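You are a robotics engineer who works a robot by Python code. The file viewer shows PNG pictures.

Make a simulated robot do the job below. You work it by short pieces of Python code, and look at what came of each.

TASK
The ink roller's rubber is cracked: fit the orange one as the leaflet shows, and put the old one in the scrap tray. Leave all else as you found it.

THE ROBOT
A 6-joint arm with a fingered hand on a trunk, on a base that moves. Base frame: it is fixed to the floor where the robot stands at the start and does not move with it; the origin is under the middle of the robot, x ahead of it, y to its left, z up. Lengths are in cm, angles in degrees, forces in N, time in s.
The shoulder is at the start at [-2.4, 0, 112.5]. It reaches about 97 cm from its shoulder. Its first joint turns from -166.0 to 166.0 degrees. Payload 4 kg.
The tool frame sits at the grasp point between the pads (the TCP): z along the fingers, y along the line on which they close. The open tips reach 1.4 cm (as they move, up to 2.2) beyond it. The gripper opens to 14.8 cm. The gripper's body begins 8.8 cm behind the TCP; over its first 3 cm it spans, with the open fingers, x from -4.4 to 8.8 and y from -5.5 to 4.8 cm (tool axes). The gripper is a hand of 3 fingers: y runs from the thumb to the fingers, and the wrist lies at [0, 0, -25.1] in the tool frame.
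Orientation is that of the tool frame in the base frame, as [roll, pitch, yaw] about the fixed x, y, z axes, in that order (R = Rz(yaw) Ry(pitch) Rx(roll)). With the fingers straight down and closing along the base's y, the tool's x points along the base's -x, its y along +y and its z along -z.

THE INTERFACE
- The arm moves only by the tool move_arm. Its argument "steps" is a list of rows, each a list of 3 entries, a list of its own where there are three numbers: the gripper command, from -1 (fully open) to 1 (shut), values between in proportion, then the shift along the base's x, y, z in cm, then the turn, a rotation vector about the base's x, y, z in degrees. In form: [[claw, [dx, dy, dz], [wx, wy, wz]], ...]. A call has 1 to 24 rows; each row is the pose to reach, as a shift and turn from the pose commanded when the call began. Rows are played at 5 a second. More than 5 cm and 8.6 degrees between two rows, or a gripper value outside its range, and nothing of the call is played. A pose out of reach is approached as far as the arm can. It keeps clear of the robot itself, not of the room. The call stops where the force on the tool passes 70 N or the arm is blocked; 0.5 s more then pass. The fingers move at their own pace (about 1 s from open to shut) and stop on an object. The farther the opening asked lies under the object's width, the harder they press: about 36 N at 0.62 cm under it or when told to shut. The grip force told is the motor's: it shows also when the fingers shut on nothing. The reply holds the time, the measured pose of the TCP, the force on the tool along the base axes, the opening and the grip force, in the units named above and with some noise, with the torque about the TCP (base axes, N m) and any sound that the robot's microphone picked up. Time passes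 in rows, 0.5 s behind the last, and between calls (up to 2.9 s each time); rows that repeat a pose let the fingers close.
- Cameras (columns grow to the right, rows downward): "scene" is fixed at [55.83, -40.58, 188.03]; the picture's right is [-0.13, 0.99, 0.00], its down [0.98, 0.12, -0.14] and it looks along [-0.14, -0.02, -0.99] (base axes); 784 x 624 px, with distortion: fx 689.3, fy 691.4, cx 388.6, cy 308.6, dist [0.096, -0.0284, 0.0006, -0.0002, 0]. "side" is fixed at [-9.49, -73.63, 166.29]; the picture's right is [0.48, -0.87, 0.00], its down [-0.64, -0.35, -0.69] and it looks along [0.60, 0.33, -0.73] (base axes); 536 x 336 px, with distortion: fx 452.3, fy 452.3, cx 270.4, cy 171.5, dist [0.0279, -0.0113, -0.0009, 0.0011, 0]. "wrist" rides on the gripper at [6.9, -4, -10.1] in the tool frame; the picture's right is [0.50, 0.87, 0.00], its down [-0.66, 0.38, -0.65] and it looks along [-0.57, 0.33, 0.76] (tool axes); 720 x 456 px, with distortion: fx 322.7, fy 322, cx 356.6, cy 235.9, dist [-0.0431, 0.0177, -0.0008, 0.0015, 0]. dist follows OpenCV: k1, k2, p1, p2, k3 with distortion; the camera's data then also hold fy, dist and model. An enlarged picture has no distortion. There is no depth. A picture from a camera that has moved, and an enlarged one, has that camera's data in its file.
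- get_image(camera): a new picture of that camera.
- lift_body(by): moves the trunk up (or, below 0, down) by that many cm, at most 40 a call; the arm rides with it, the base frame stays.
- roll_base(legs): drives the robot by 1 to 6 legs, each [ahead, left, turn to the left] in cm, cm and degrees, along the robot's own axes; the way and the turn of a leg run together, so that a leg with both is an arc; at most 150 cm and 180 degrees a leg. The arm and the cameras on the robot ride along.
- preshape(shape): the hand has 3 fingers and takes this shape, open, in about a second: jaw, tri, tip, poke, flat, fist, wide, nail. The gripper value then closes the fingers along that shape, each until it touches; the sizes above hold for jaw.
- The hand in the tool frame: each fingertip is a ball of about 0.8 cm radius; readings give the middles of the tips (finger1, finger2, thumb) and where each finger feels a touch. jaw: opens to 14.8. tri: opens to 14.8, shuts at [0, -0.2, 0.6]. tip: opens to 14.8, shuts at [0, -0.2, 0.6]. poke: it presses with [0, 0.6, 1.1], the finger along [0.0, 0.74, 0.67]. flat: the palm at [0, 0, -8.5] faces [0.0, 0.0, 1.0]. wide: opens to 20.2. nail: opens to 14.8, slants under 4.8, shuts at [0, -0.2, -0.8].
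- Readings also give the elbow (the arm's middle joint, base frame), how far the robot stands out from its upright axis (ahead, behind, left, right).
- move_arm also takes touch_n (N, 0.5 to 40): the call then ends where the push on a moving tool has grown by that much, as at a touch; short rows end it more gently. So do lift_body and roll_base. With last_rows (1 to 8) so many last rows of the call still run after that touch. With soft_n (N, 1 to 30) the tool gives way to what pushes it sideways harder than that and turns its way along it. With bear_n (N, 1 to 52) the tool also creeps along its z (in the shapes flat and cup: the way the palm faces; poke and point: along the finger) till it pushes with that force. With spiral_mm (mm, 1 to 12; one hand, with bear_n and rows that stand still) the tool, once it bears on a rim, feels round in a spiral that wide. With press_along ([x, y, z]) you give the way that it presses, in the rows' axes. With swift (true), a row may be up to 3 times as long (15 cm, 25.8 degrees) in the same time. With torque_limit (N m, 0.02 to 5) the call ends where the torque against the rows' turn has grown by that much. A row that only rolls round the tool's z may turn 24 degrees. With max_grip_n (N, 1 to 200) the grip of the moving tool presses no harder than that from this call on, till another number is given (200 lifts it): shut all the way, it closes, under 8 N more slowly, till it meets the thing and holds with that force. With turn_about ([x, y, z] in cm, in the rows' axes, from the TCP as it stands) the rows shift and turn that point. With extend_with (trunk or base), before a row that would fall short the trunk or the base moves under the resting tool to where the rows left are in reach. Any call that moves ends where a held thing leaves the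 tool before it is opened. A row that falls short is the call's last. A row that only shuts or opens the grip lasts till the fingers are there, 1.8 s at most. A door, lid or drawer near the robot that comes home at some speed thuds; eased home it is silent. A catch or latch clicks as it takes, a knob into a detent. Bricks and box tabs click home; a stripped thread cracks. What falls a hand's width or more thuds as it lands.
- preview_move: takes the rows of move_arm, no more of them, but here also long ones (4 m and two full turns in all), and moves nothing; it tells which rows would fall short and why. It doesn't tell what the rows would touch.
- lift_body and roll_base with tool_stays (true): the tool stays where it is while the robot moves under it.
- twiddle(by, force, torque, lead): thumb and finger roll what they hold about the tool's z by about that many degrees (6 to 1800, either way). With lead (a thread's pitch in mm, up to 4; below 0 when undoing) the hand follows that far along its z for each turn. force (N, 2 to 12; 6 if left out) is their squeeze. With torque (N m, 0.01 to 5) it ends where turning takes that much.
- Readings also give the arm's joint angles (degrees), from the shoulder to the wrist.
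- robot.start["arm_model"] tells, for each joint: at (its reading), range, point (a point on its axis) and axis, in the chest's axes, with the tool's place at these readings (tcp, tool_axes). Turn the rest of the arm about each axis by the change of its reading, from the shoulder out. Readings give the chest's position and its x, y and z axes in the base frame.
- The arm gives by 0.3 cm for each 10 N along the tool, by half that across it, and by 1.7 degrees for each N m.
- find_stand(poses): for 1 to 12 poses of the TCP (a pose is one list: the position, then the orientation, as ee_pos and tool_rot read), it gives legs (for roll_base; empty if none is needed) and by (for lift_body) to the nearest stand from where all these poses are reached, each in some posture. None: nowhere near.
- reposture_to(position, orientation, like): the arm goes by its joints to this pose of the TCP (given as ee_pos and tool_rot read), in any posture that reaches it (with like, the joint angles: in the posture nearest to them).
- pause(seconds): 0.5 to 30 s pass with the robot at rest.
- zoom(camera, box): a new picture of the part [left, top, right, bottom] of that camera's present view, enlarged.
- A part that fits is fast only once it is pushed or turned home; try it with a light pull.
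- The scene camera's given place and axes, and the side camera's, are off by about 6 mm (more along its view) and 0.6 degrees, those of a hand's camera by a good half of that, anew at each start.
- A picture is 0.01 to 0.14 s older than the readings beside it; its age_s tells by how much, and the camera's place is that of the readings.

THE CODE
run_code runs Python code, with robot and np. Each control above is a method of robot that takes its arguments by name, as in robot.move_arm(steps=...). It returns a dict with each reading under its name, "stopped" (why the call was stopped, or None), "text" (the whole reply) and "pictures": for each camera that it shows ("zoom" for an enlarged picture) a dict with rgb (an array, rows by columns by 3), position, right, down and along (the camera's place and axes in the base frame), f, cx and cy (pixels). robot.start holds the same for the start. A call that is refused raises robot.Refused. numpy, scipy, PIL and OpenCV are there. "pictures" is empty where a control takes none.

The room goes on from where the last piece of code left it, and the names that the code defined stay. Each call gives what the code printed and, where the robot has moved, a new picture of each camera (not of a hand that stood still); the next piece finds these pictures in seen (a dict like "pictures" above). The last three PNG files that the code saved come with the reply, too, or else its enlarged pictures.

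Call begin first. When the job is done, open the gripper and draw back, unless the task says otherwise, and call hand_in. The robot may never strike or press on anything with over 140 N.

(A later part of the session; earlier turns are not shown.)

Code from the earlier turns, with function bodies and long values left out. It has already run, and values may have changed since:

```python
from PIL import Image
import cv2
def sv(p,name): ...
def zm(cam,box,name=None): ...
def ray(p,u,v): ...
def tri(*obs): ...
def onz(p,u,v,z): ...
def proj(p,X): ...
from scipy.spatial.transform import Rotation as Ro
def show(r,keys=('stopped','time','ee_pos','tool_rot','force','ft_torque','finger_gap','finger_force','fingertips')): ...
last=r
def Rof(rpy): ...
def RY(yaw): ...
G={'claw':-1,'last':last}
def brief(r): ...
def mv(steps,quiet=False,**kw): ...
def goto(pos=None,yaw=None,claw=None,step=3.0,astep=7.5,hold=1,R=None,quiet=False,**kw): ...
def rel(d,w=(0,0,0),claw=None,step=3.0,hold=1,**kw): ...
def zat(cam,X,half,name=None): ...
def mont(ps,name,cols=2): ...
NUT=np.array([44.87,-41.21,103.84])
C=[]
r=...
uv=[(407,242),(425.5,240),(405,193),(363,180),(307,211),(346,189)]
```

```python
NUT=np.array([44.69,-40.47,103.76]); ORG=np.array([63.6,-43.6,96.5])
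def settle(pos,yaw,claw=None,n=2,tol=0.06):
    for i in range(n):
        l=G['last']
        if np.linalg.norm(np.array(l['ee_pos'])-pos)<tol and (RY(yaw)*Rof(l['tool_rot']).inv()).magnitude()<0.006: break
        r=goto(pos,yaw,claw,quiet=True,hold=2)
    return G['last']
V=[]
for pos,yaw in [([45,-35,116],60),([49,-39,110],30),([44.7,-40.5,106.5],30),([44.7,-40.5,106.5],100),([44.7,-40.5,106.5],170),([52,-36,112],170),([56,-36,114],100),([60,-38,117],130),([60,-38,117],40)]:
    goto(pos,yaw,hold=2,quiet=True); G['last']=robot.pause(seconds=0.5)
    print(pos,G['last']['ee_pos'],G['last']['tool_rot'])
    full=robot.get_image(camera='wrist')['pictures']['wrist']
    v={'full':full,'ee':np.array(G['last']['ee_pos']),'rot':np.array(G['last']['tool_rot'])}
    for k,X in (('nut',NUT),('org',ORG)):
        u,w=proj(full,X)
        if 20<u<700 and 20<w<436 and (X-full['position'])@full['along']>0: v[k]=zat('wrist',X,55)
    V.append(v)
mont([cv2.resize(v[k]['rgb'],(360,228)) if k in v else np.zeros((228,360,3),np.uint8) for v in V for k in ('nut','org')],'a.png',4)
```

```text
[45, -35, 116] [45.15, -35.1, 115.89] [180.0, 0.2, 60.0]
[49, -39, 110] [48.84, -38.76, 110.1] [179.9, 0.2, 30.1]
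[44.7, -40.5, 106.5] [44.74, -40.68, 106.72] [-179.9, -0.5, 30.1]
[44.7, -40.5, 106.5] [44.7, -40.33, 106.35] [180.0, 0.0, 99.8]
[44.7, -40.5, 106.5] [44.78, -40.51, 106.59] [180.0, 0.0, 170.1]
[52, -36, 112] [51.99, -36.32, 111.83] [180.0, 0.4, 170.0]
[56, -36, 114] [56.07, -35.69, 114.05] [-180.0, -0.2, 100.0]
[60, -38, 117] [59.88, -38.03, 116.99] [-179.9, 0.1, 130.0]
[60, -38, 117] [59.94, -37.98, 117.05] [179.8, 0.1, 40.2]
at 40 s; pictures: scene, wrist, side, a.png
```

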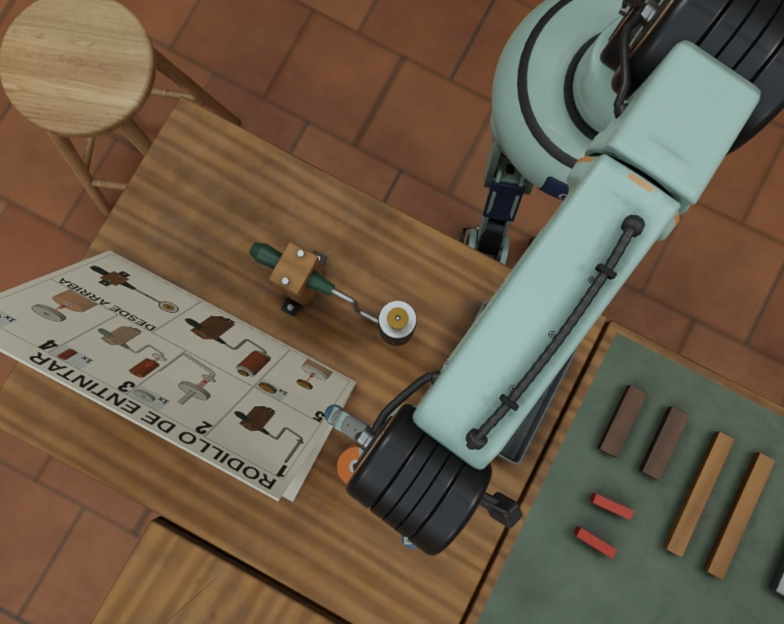

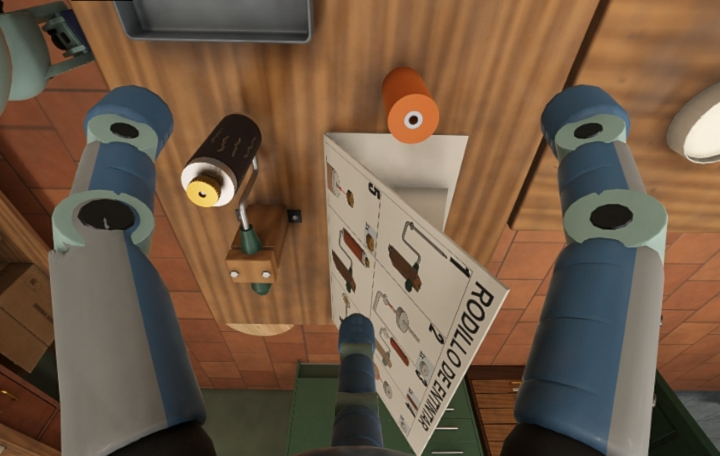

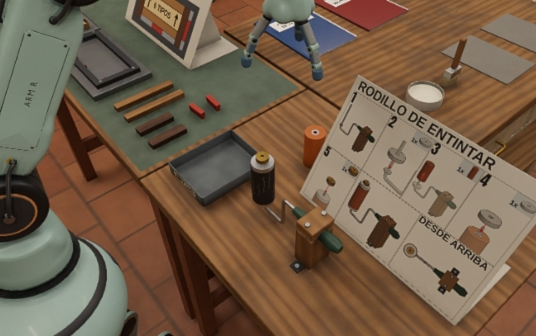

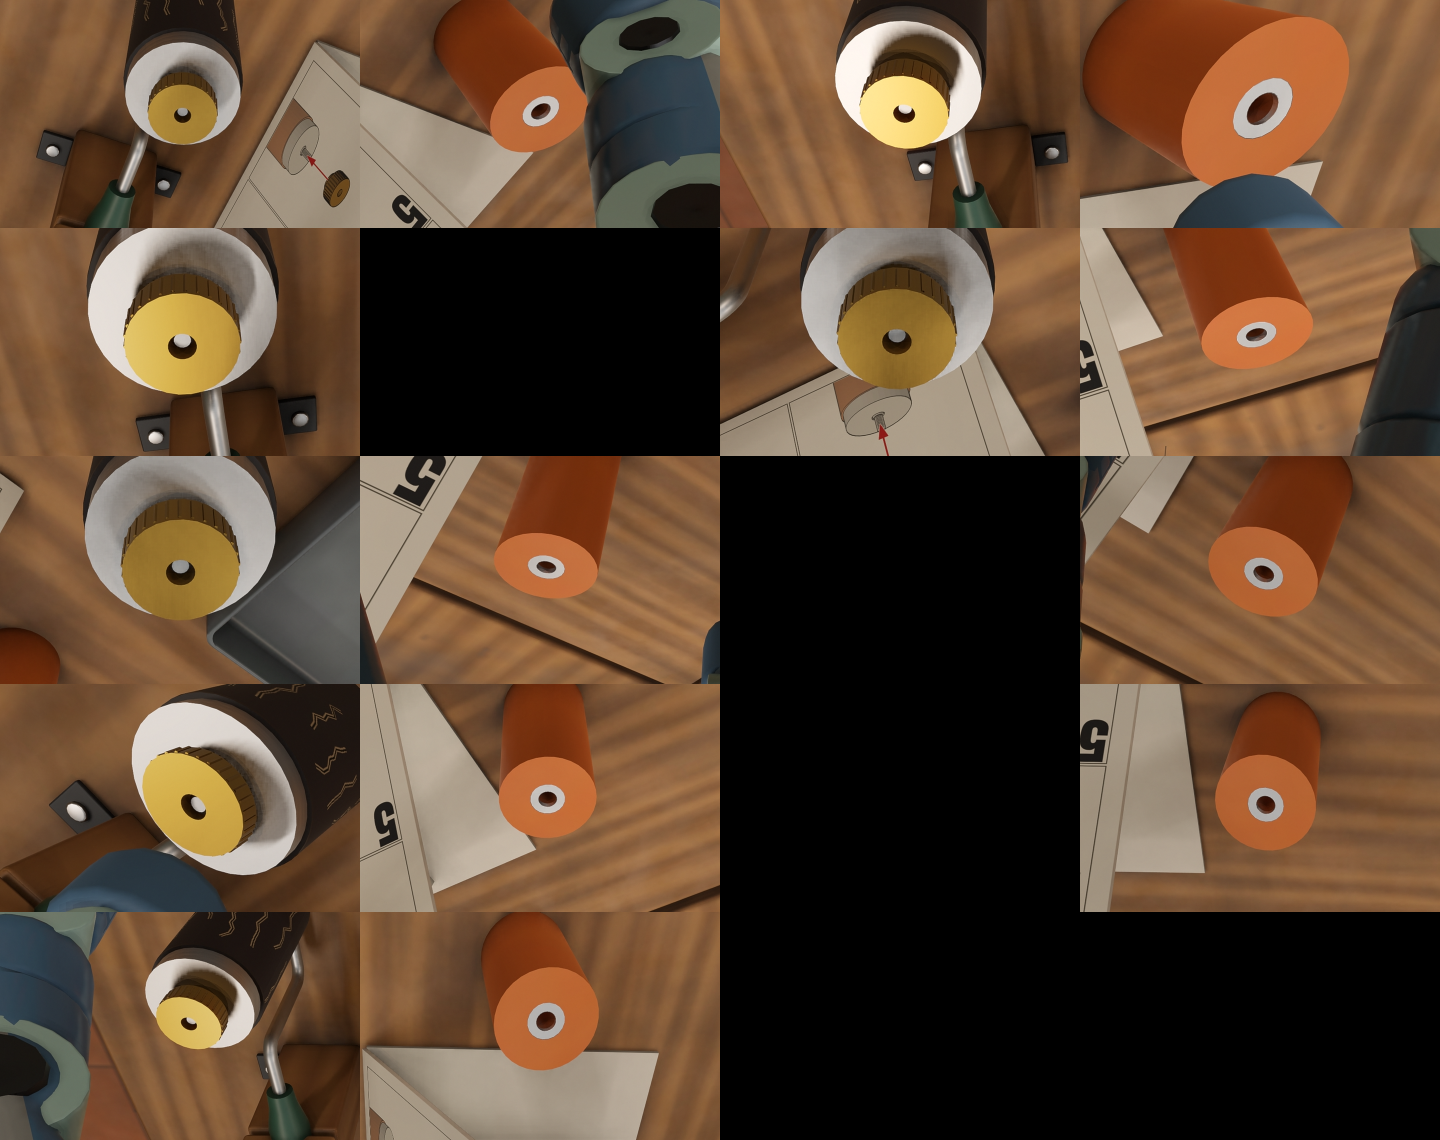

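```python
from scipy import ndimage as ndi
from scipy.optimize import least_squares
def holec(p,kind,seed):
    im=cv2.GaussianBlur(p['rgb'],(3,3),0).astype(float);R_,G_,B_=im[...,0],im[...,1],im[...,2]
    u,v=int(seed[0]),int(seed[1])
    if kind=='nut':
        ring=[im[int(v+45*np.sin(a)*0.8),int(u+45*np.cos(a))] for a in np.linspace(0,6.28,12)]
        ref=np.median(ring,0)
        m=((G_-B_)>0.55*(ref[1]-ref[2]))&(G_>0.6*ref[1])
        lab,_=ndi.label(ndi.binary_opening(~m,iterations=2)); h=ndi.binary_fill_holes(lab==lab[v,u])
    else:
        m=(B_>110)&(abs(R_-B_)<50); lab,nn=ndi.label(m)
        ids=[i for i in range(1,nn+1) if (lab==i).sum()>150 and ndi.binary_fill_holes(lab==i)[v,u]]
        h=ndi.binary_fill_holes(lab==ids[0])
    c=max(cv2.findContours(h.astype(np.uint8),cv2.RETR_EXTERNAL,cv2.CHAIN_APPROX_NONE)[0],key=len)
    e=cv2.fitEllipse(c); return e
seeds={0:((365,230),(361,221)),1:((371,222),(365,217)),2:((365,238),None),3:((354,228),(353,212)),4:((361,234),(372,221)),5:(None,(367,235)),6:((386,245),(375,229)),7:(None,(371,240)),8:((380,222),(372,217))}
OBS=[]
for i,v in enumerate(V):
    for j,k in enumerate(('nut','org')):
        if seeds[i][j] is None: continue
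        e=holec(v[k],k,seeds[i][j]); print(i,k,np.round(e[0],1),np.round(e[1],1))
        OBS.append((v[k],j,np.array(e[0])))
for p,q in zip(C,uv):
    e=holec(p,'nut',q); print(np.round(e[0],1),np.round(e[1],1)); OBS.append((p,0,np.array(e[0])))
def corr(p,x):
    Rt=Rof(p['rot']); dR=Rt*Ro.from_rotvec(x[3:6],degrees=True)*Rt.inv()
    q=dict(p); q['position']=p['position']+Rt.apply(x[:3])
    for k in('right','down','along'): q[k]=dR.apply(p[k])
    return q
def res(x,pr=True):
    out=[]
    for p,j,q in OBS:
        o,d=ray(corr(p,x),*q); X=x[6+3*j:9+3*j]; e=(X-o)-d*((X-o)@d); out+=list(e/0.05)
    return np.array(out+(list(x[:3]/0.3)+list(x[3:6]/0.4) if pr else []))
sol=least_squares(res,np.r_[np.zeros(6),NUT,ORG],loss='soft_l1'); HE=sol.x[:6]
print(sol.x.round(2)); print((np.linalg.norm(res(sol.x,False).reshape(-1,3),axis=1)*0.05).round(2))
print(np.sqrt(np.diag(np.linalg.inv(sol.jac.T@sol.jac))).round(2))
```

```text
0 nut [364.6 230.2] [29.  33.1]
0 org [361.3 221.9] [51.4 77.6]
1 nut [367.9 226.8] [34.9 43. ]
1 org [365.5 216.2] [ 88.9 141.8]
2 nut [364.3 236.6] [49.5 56.8]
3 nut [353.3 226.9] [49.6 57.4]
3 org [352.6 212.9] [46.4 79.2]
4 nut [360.7 232.5] [49.5 57.1]
4 org [372.1 221.8] [43.3 72.7]
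5 org [366.9 235. ] [58.  79.6]
6 nut [386.8 245.4] [39.2 58.5]
6 org [374.7 229.6] [55.7 67.8]
7 org [371.  240.9] [65.1 71.4]
8 nut [377.5 223.3] [22.5 33. ]
8 org [371.8 217.8] [67.9 76.5]
[406.6 241.6] [35.4 37. ]
[425. 240.] [46.1 50. ]
[404.6 192.2] [48.4 52. ]
[362.7 179. ] [48.  51.5]
[306.7 210.2] [46.3 50.7]
[345.4 188.7] [36.  37.9]
[ 3.2000e-01 -2.3000e-01  3.0000e-02 -4.6000e-01 -3.9000e-01  9.0000e-02
  4.4690e+01 -4.0470e+01  1.0336e+02  6.4040e+01 -4.3640e+01  9.5950e+01]
[0.1  0.03 0.02 0.03 0.05 0.11 0.07 0.04 0.05 0.1  0.1  0.05 0.02 0.06
 0.06 0.1  0.08 0.02 0.18 0.04 0.12]
[0.08 0.07 0.3  0.15 0.15 0.15 0.03 0.02 0.31 0.05 0.05 0.32]
at 40 s; pictures: none, as the robot has not moved
```

```python
NUT=np.array([44.69,-40.47,103.4]); ORG=np.array([64.04,-43.64,96.0])
goto([54,-32,114],40,quiet=True)
goto([53,-30,103],40,hold=2); G['last']=robot.pause(seconds=0.5)
full=robot.get_image(camera='wrist')['pictures']['wrist']; sv(full,'b.png')
print(proj(full,NUT))
L1=zat('wrist',NUT-[0,0,4],100,'a.png')
```

```text
t 42.6 stop None pos [53.04, -29.93, 103.03] rot [-179.8, -0.2, 39.8] F [-0.4, -0.7, -0.4] T [0.02, -0.03, -0.02] gap 14.78 gf 0.0
    mean force: [0.18, 0.51, -0.21]
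    fingertips: [[7.04, 4.01, 0.56], [-7.02, 4.1, 0.64], [-0.01, -8.14, 0.64]]
    joints allow a turn about the tool's z of: [140.0, -190.0]
[291.2 381.9]
at 43 s; pictures: scene, wrist, side, b.png, a.png
```

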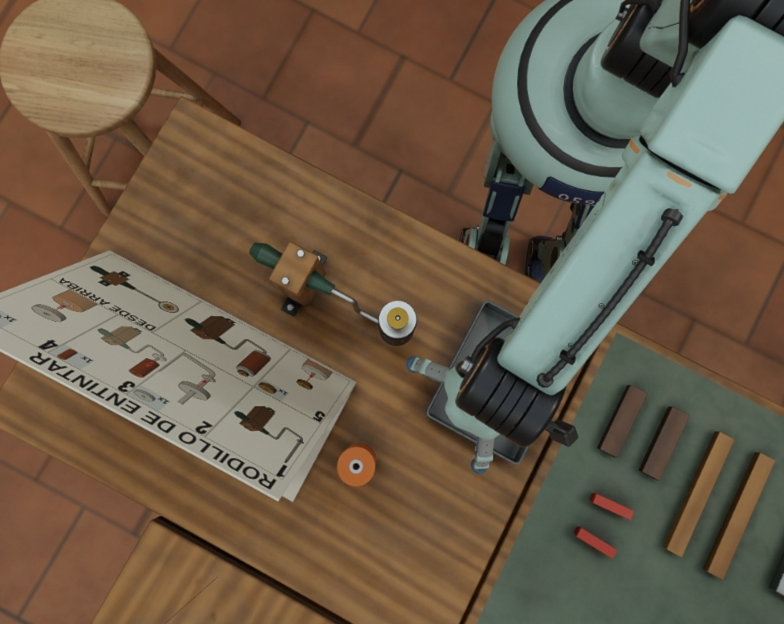

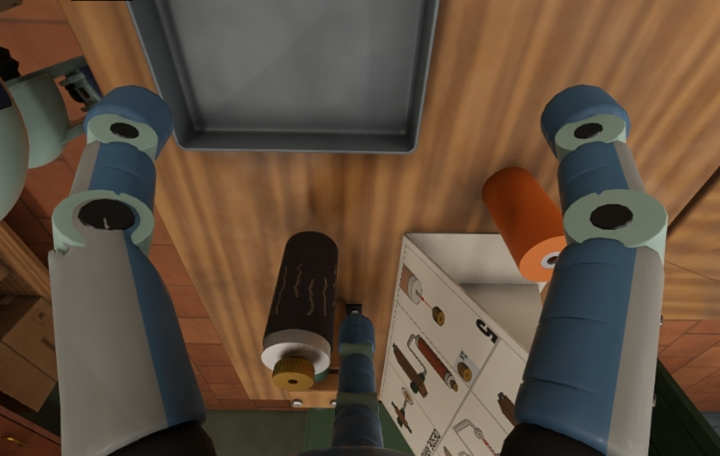

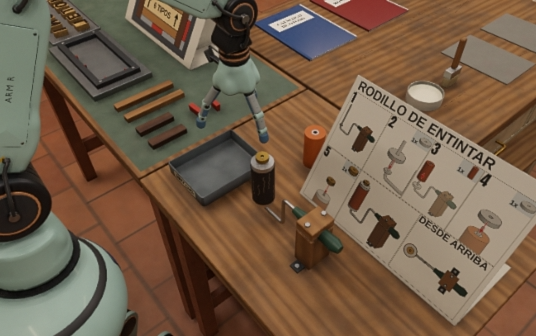

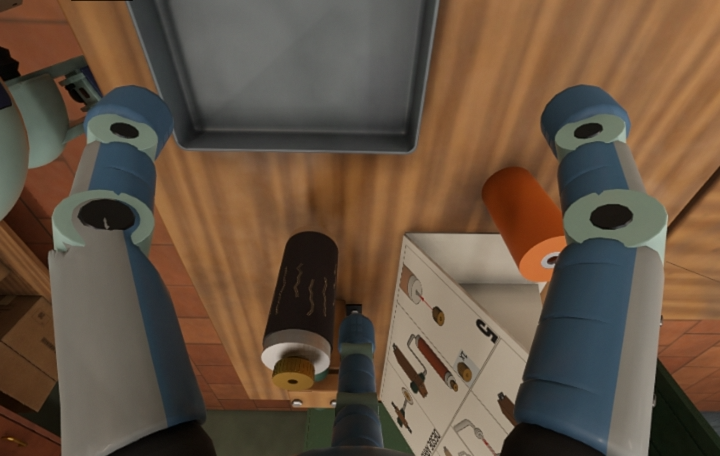

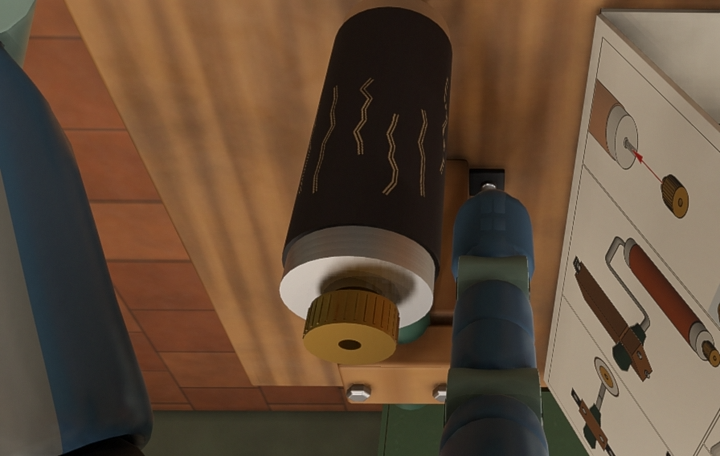

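```python
def over(p,circs,name=None,fix=True,rot=False,scale=2):
    q=corr(p,HE) if fix else p
    im=cv2.resize(p['rgb'],None,fx=scale,fy=scale,interpolation=cv2.INTER_CUBIC)
    for c,r in circs:
        for a in np.linspace(0,2*np.pi,48,endpoint=False):
            u,v=proj(q,np.array(c)+r*np.array([np.cos(a),np.sin(a),0]))
            cv2.circle(im,(int(u*scale),int(v*scale)),1,(0,255,0),-1)
    if rot: im=im[::-1,::-1].copy()
    if name: Image.fromarray(im).save(name)
    return im
L2=zat('wrist',NUT-[0,0,1.5],45)
x,y,z=NUT
over(L2,[((x,y,z),1.3),((x,y,z-1.0),1.3),((x,y,z-1.6),2.35),((x,y,z-1.6),0.8),((x,y,z-2.4),2.35)],'a.png',rot=True)
over(L1,[((x,y,z-2.4),2.5),((x,y,z-12.4),2.5)],'b.png',rot=True)
```

```text
at 43 s; pictures: a.png, b.png
```

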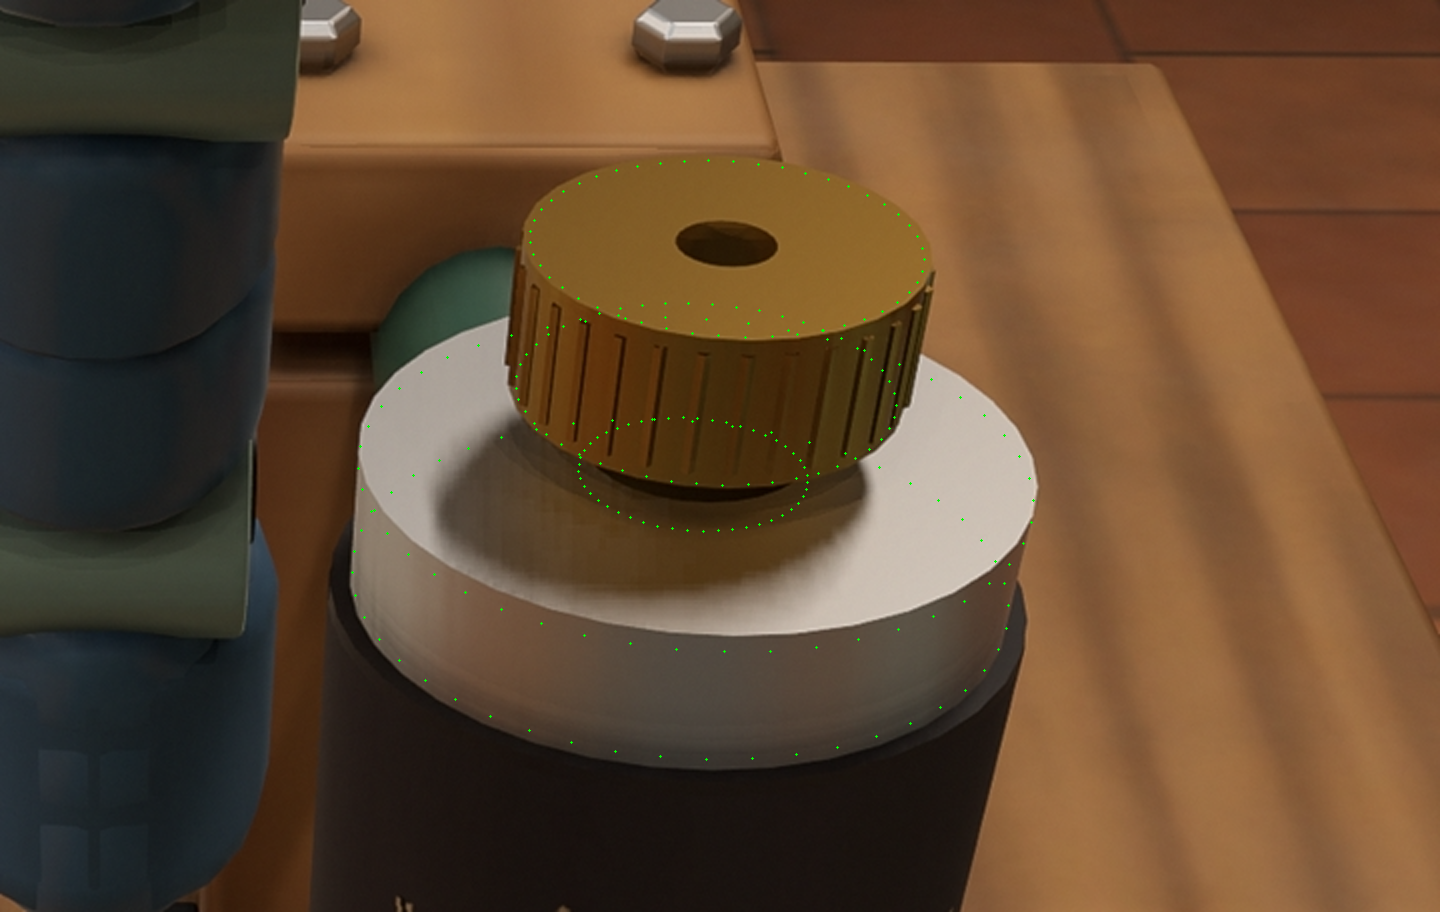

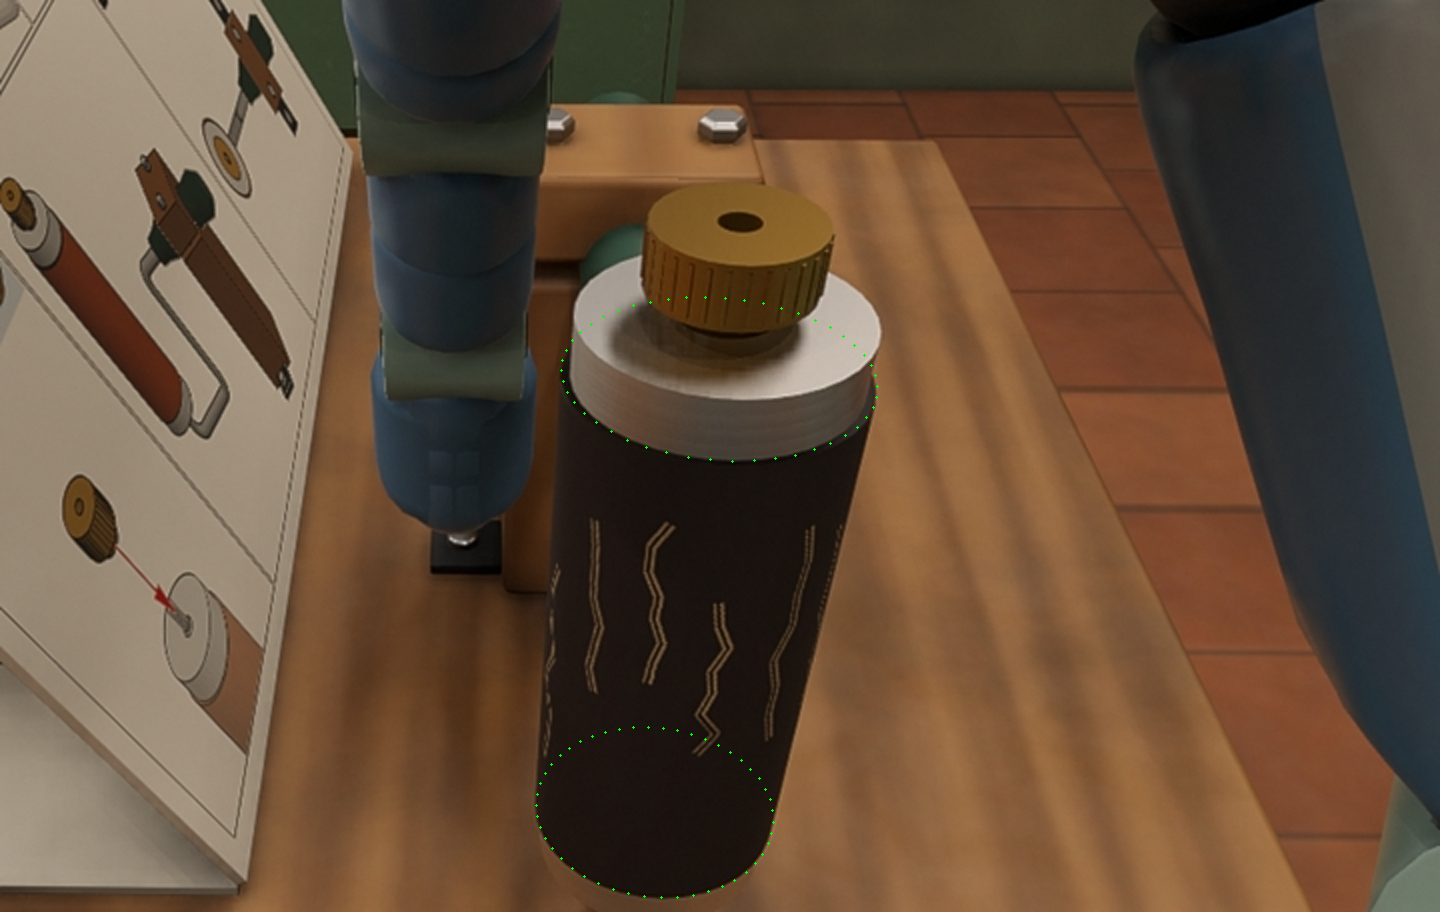

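```python
goto([58,-28,108],40,quiet=True)
r=robot.preshape(shape='tip'); G['last']=r; G['claw']=-1; brief(r)
ims=[]
for c in (-0.4,-0.1,0.2,0.4,0.6,0.8,1.0):
    r=mv([[c,[0,0,0],[0,0,0]]]*3,quiet=True); print(c,r['finger_gap'],r['fingertips'],r['finger_force'])
    if c in(0.2,0.6,1.0):
        ims.append(robot.get_image(camera='wrist')['pictures']['wrist']); ims.append(zat('side',np.array(r['ee_pos'])+[0,0,5],45))
mont(ims,'a.png')
```

```text
t 45.1 stop None pos [58.0, -28.34, 108.14] rot [179.8, 0.1, 40.2] F [-0.6, 0.2, 0.0] T [0.01, 0.05, -0.01] gap 14.78 gf 0.0
    fingertips: [[7.04, 4.01, 0.56], [-7.02, 4.1, 0.64], [-0.01, -8.14, 0.64]]
-0.4 10.16 [[5.11, 2.9, 0.64], [-5.03, 2.94, 0.58], [0.0, -6.01, 0.65]] 0.1
-0.1 8.06 [[4.16, 2.37, 0.58], [-4.2, 2.4, 0.57], [0.09, -5.0, 0.58]] 0.0
0.2 5.86 [[3.35, 1.85, 0.67], [-3.34, 1.91, 0.57], [0.0, -3.7, 0.64]] 0.0
0.4 4.58 [[2.61, 1.47, 0.49], [-2.6, 1.49, 0.52], [0.02, -3.01, 0.6]] 0.1
0.6 2.9 [[1.95, 1.23, 0.62], [-1.92, 1.16, 0.57], [0.03, -2.23, 0.6]] 0.0
0.8 1.37 [[1.35, 0.72, 0.62], [-1.26, 0.71, 0.59], [0.05, -1.61, 0.59]] 0.1
1.0 0.0 [[0.49, 0.37, 0.6], [-0.5, 0.43, 0.53], [-0.01, -0.46, 0.61]] 35.7
at 56 s; pictures: scene, wrist, side, a.png
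```

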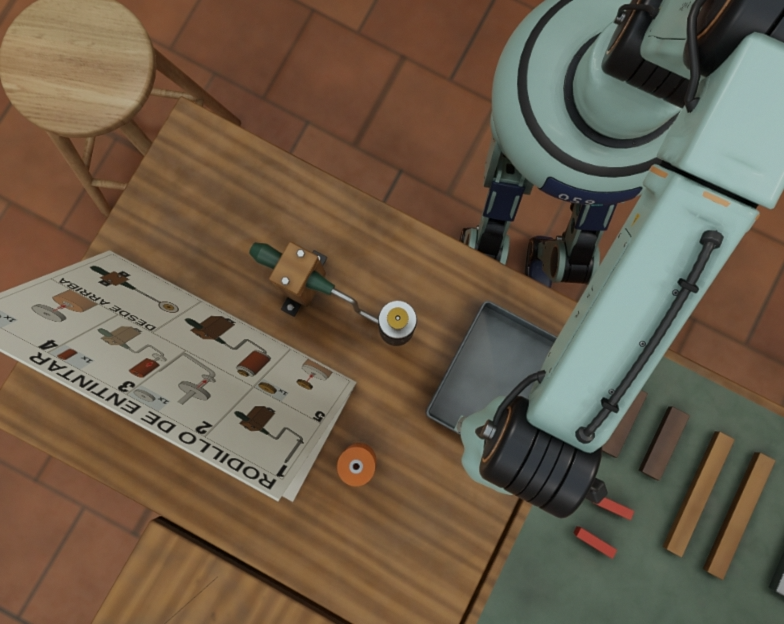

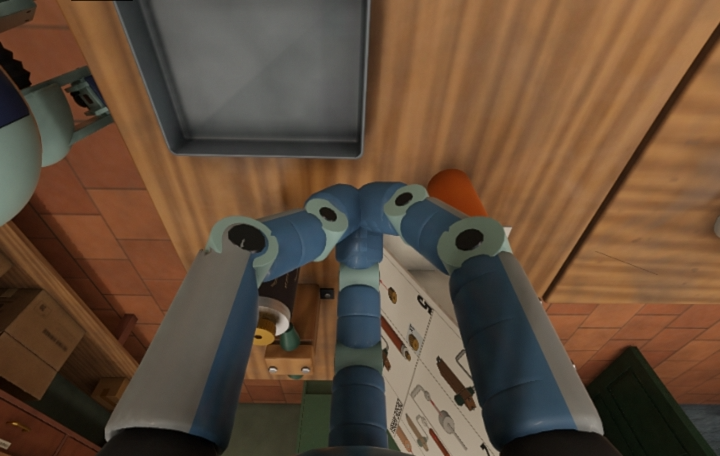

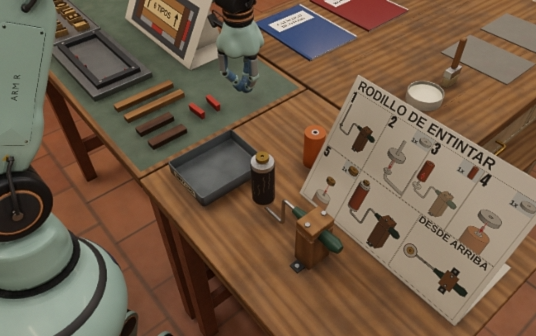

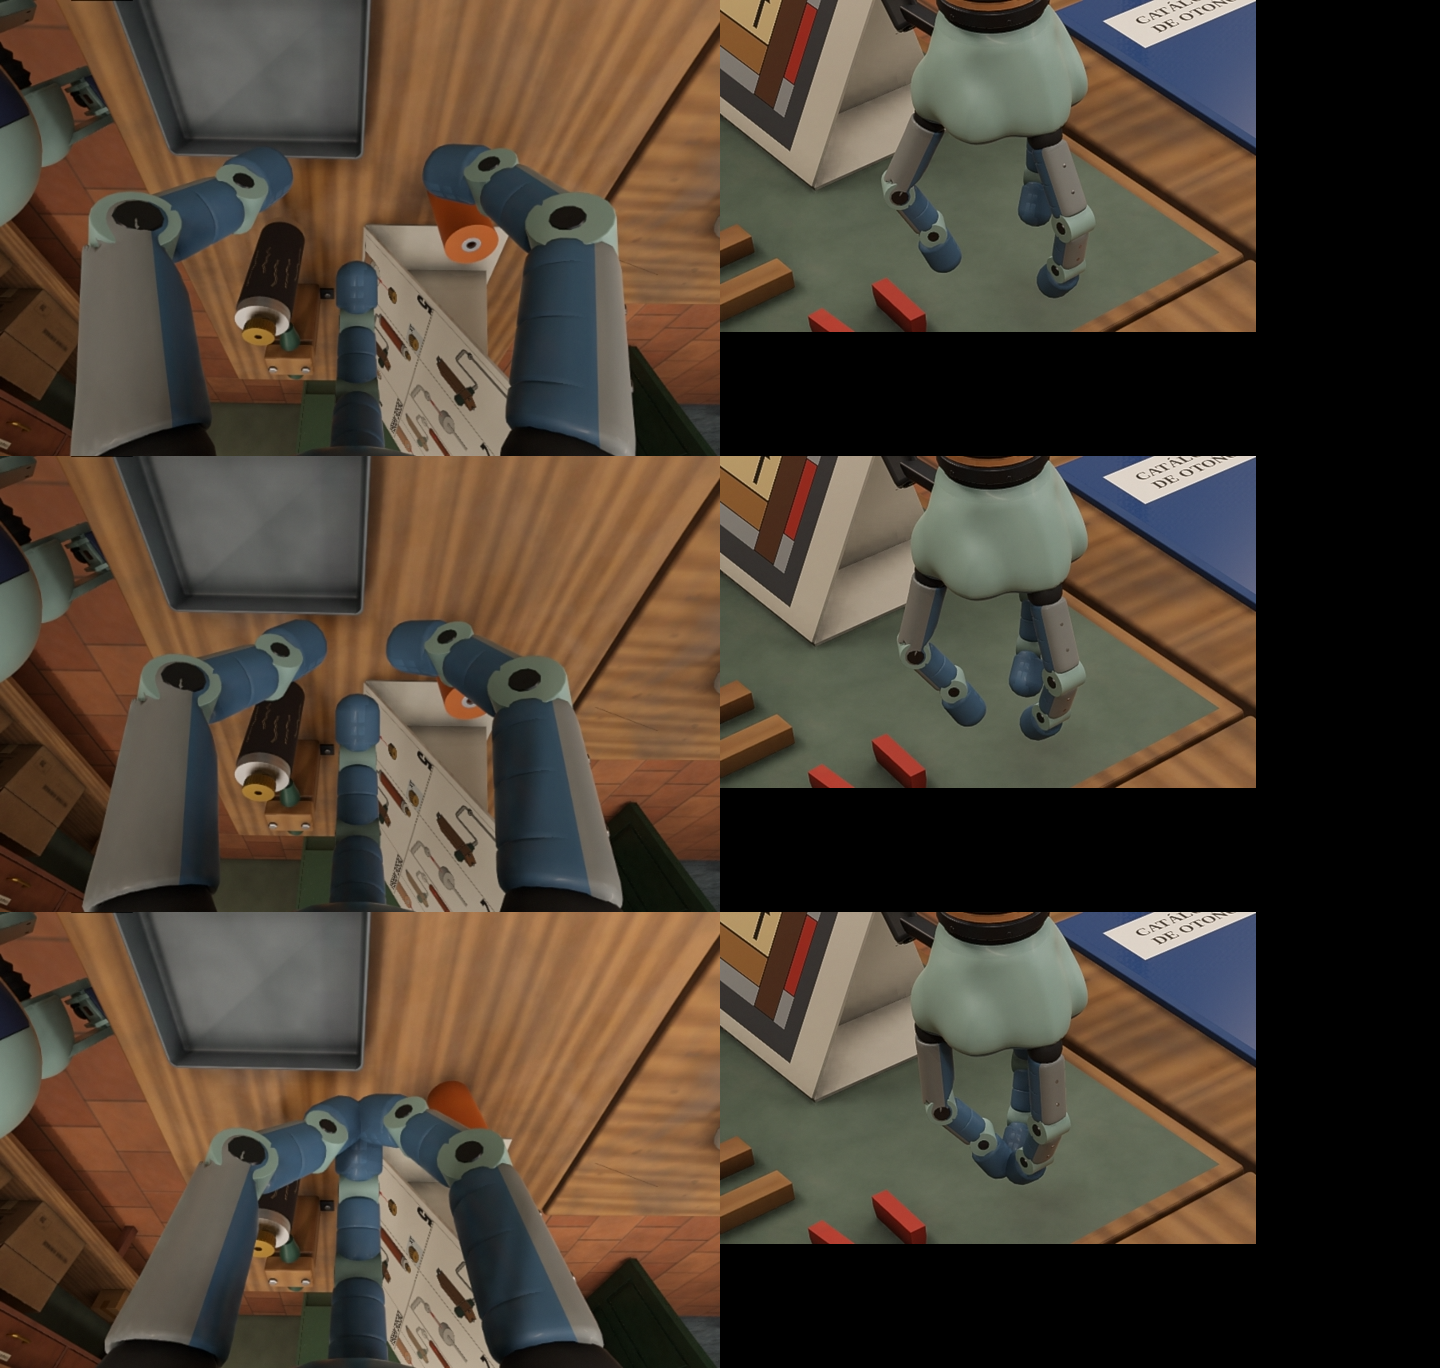

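```python
PN=np.array([67.5,-28.3]); PW=np.array([73.0,-35.0])
goto([PN[0],PN[1],100],40,claw=0.45,quiet=True)
goto([PN[0],PN[1],89],40,hold=2)
r=mv([[0.45,[0,0,-0.15*(i+1)],[0,0,0]] for i in range(20)],touch_n=3)
r=robot.pause(seconds=1); brief(r); G['last']=r
r=rel([0,0,3])
```

```text
t 59.4 stop None pos [67.8, -28.08, 88.95] rot [-179.5, -0.1, 39.6] F [0.9, -0.2, -0.2] T [-0.01, 0.01, 0.04] gap 4.07 gf 0.1
    mean force: [0.24, -0.12, -0.34]
    fingertips: [[2.36, 1.38, 0.59], [-2.57, 1.44, 0.63], [0.0, -2.79, 0.6]]
    joints allow a turn about the tool's z of: [130.0, -200.0]
t 62.3 stop stopped in row 12: the force on the tool changed by as much as was asked; the commanded pose now lies on the row's line, as far along as the tool got pos [67.76, -28.25, 87.56] rot [-179.7, -0.1, 39.7] F [0.2, -1.1, -0.9] T [-0.02, 0.0, 0.04] gap 4.1 gf 0.1
    fingertips: [[2.36, 1.38, 0.59], [-2.41, 1.38, 0.61], [0.0, -2.79, 0.6]]
    joints allow a turn about the tool's z of: [140.0, -200.0]
    stopped in row 12: the force on the tool changed by as much as was asked; the commanded pose now lies on the row's line, as far along as the tool got
t 63.3 stop None pos [67.56, -28.11, 87.57] rot [-179.7, -0.1, 39.7] F [-0.1, 0.5, 0.6] T [0.02, 0.01, 0.01] gap 4.1 gf 0.1
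    mean force: [-0.07, -0.15, 0.21]
    fingertips: [[2.36, 1.38, 0.59], [-2.41, 1.38, 0.61], [0.0, -2.79, 0.6]]
t 64.1 stop None pos [67.65, -28.24, 90.51] rot [-179.6, -0.1, 39.7] F [0.4, 1.0, -0.6] T [0.01, -0.01, 0.01] gap 4.1 gf 0.0
    fingertips: [[2.36, 1.38, 0.59], [-2.41, 1.38, 0.61], [0.0, -2.79, 0.6]]
    joints allow a turn about the tool's z of: [140.0, -200.0]
at 64 s; pictures: scene, wrist, side
```

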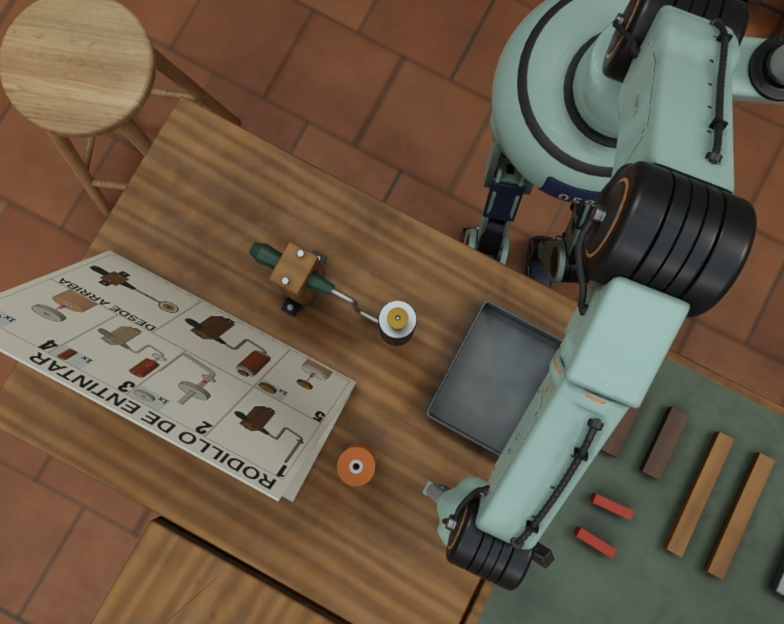

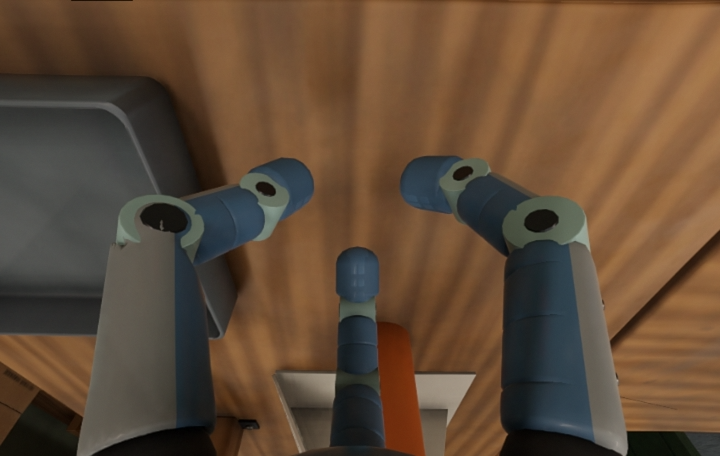

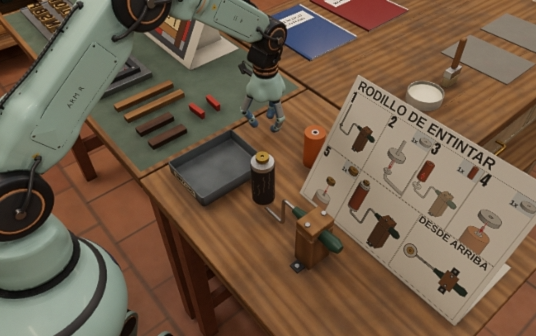

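```python
rel([0,0,-2.6],quiet=True)
for i in range(7):
    r=mv([[0.45,[0,0,-0.1],[0,0,0]]]*3,quiet=True); r=robot.pause(seconds=0.6); G['last']=r
    print(r['ee_pos'],r['tool_rot'],r['mean force'],[l for l in r['text'].split('\n') if 'touch' in l])
    if r['mean force'][2]>4: break
r=rel([0,0,3],quiet=True)
print(r.keys())
```

```text
[67.6, -28.1, 87.79] [-179.6, -0.1, 39.7] [-0.21, -0.16, 0.13] []
[67.64, -28.22, 87.68] [-179.6, -0.1, 39.7] [-0.31, 0.23, 0.11] []
[67.55, -28.19, 87.57] [-179.6, -0.1, 39.7] [-0.22, -0.39, 0.28] []
[67.55, -28.18, 87.54] [-179.6, -0.1, 39.7] [0.18, 0.15, 2.52] ['touch: [[2.35, 1.52, 1.5], [-2.38, 1.33, 1.51], -]']
[67.59, -28.28, 87.49] [-179.7, -0.1, 39.7] [-1.19, 0.71, 5.15] ['touch: [[2.24, 1.52, 1.47], [-2.44, 1.35, 1.52], -]']
dict_keys(['stopped', 'text', 'time', 'ee_pos', 'tool_rot', 'force', 'ft_torque', 'finger_gap', 'finger_force', 'shape', 'fingertips', 'joint angles', 'elbow', "joints allow a turn about the tool's z of", 'trunk travel left (down, up)', 'robot x, y, heading', 'stands out', 'chest position', 'chest axes', 'pictures'])
at 73 s; pictures: scene, wrist, side
```

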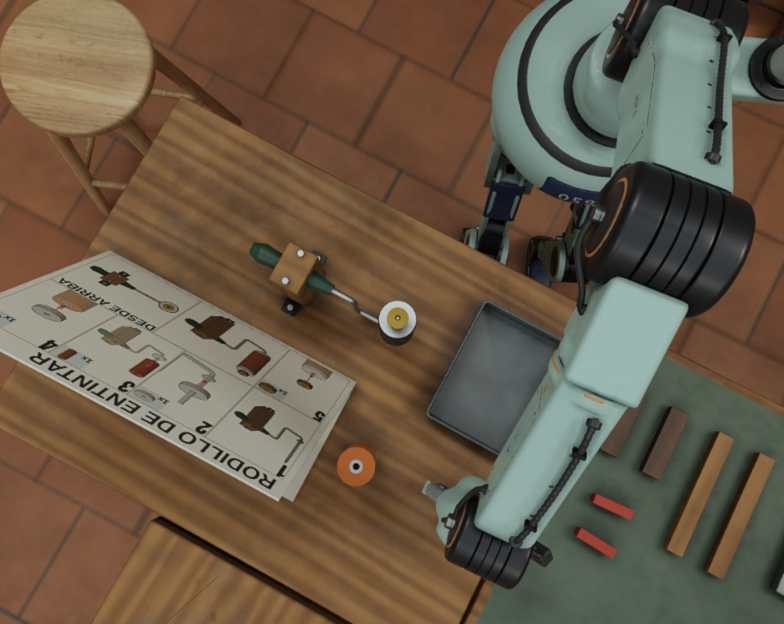

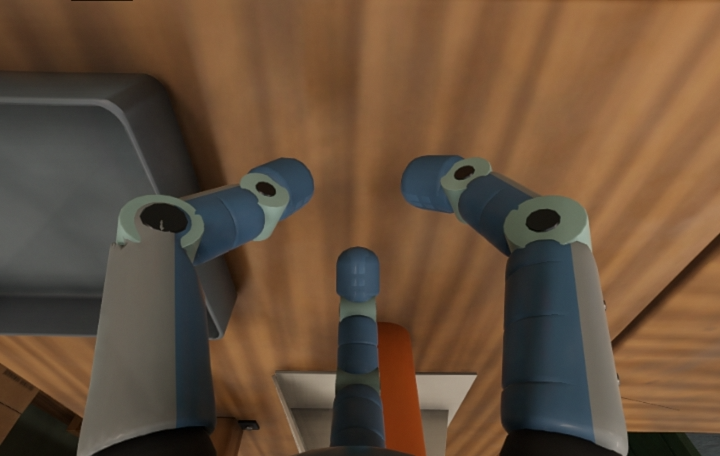

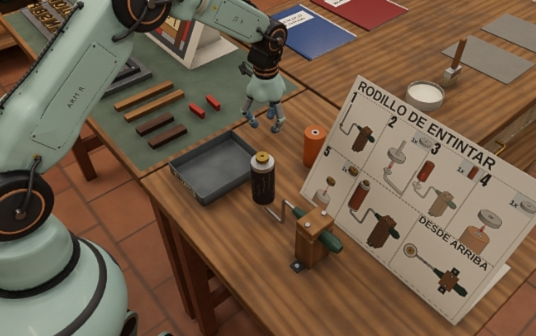

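```python
TZ=86.05
goto([64,-29,110],40,quiet=True)
goto([NUT[0],NUT[1],110],100,quiet=True)
goto([NUT[0],NUT[1],105.6],100,quiet=True,hold=2)
brief(settle(np.array([NUT[0],NUT[1],105.6]),100))
r=goto([NUT[0],NUT[1],103.65],100,step=0.3,touch_n=4,hold=2)
r=settle(np.array([NUT[0],NUT[1],103.62]),100); brief(r)
p=zat('wrist',NUT,80); over(p,[(NUT,1.35),(NUT,0.33)],'a.png',scale=1)
zat('side',NUT,25,'b.png');
```

```text
t 78.2 stop None pos [44.69, -40.42, 105.62] rot [-180.0, 0.1, 100.2] F [0.5, -0.1, -0.3] T [-0.02, -0.03, -0.01] gap 4.19 gf 0.1
    mean force: [0.09, -0.18, 0.32]
    fingertips: [[2.54, 1.39, 0.62], [-2.48, 1.4, 0.61], [0.0, -2.79, 0.6]]
    joints allow a turn about the tool's z of: [220.0, -110.0]
t 80.2 stop None pos [44.75, -40.51, 103.55] rot [-180.0, 0.1, 99.7] F [0.1, -0.1, 0.0] T [0.01, -0.02, -0.02] gap 4.19 gf 0.1
    mean force: [-0.05, 0.47, -0.31]
    fingertips: [[2.54, 1.39, 0.62], [-2.48, 1.4, 0.61], [0.0, -2.79, 0.6]]
    joints allow a turn about the tool's z of: [220.0, -110.0]
t 81.6 stop None pos [44.69, -40.43, 103.63] rot [-180.0, 0.1, 100.2] F [-0.1, -0.4, -0.9] T [-0.01, 0.02, 0.03] gap 4.19 gf 0.0
    mean force: [-0.59, -0.35, 0.18]
    fingertips: [[2.54, 1.39, 0.62], [-2.48, 1.4, 0.61], [0.0, -2.79, 0.6]]
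    joints allow a turn about the tool's z of: [220.0, -110.0]
at 82 s; pictures: scene, wrist, side, a.png, b.png
```

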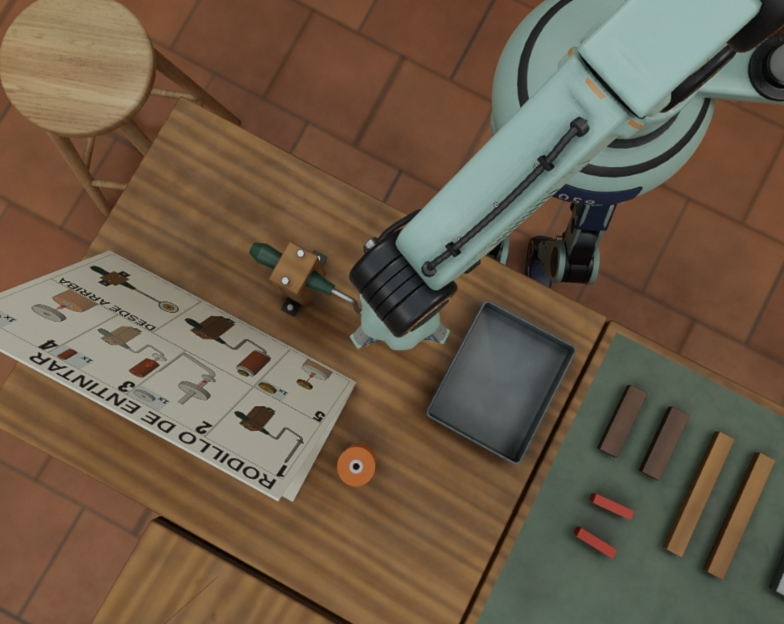

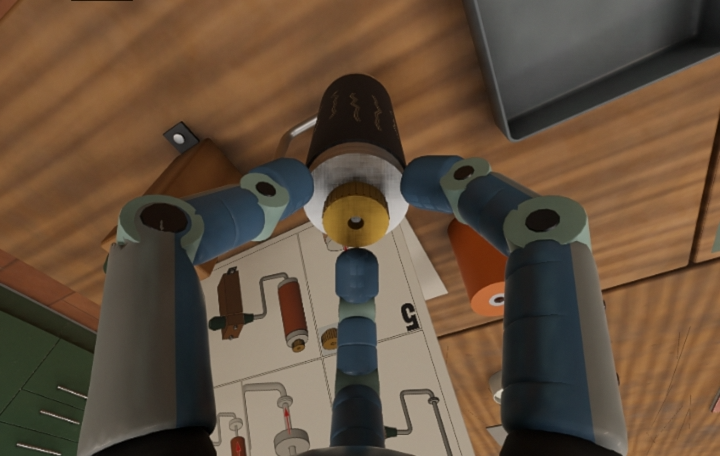

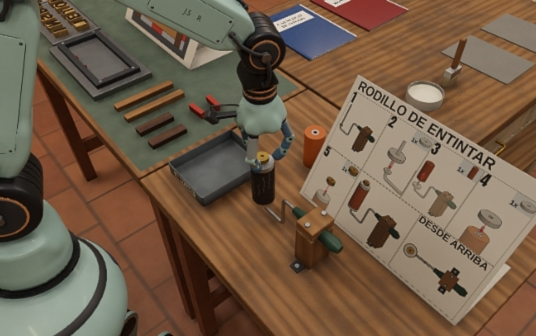

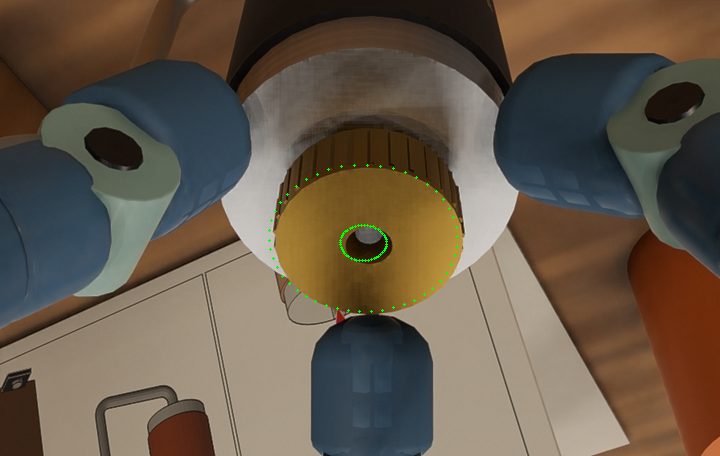

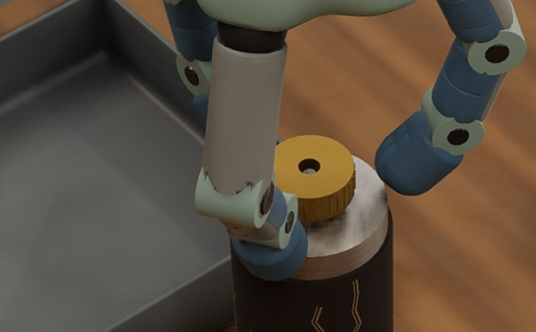

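```python
r=mv([[1,[0,0,0],[0,0,0]]]*6,max_grip_n=6)
pA=zat('wrist',NUT,60); sA=zat('side',NUT,20)
r=robot.twiddle(by=-180,force=8,lead=-1.0); G['last']=r; brief(r)
pB=zat('wrist',NUT,60); sB=zat('side',NUT,20)
mont([pA,sA,pB,sB],'a.png')
```

```text
t 84.0 stop None pos [44.7, -40.41, 103.59] rot [-180.0, 0.0, 100.2] F [-0.4, 0.7, 0.7] T [0.02, -0.01, 0.01] gap 2.41 gf 6.4
    mean force: [0.28, 0.47, -0.1]
    fingertips: [[1.59, 0.9, 0.6], [-1.62, 1.01, 0.41], [-0.01, -1.87, 0.48]]
    touch: [[1.16, 0.77, 0.54], [-1.11, 0.61, 0.46], [-0.12, -1.31, 0.48]]
    joints allow a turn about the tool's z of: [220.0, -110.0]
t 113.2 stop None pos [44.65, -40.46, 103.61] rot [179.7, 0.2, 100.1] F [0.5, 0.3, 1.3] T [-0.05, -0.03, -0.01] gap 3.26 gf 0.1
    mean force: [0.0, 0.13, -0.51]
    fingertips: [[2.12, 1.25, 0.68], [-2.23, 1.2, 0.58], [0.03, -2.46, 0.67]]
    fingers rolled: -180.0
    strokes: 4
at 113 s; pictures: scene, wrist, side, a.png
```

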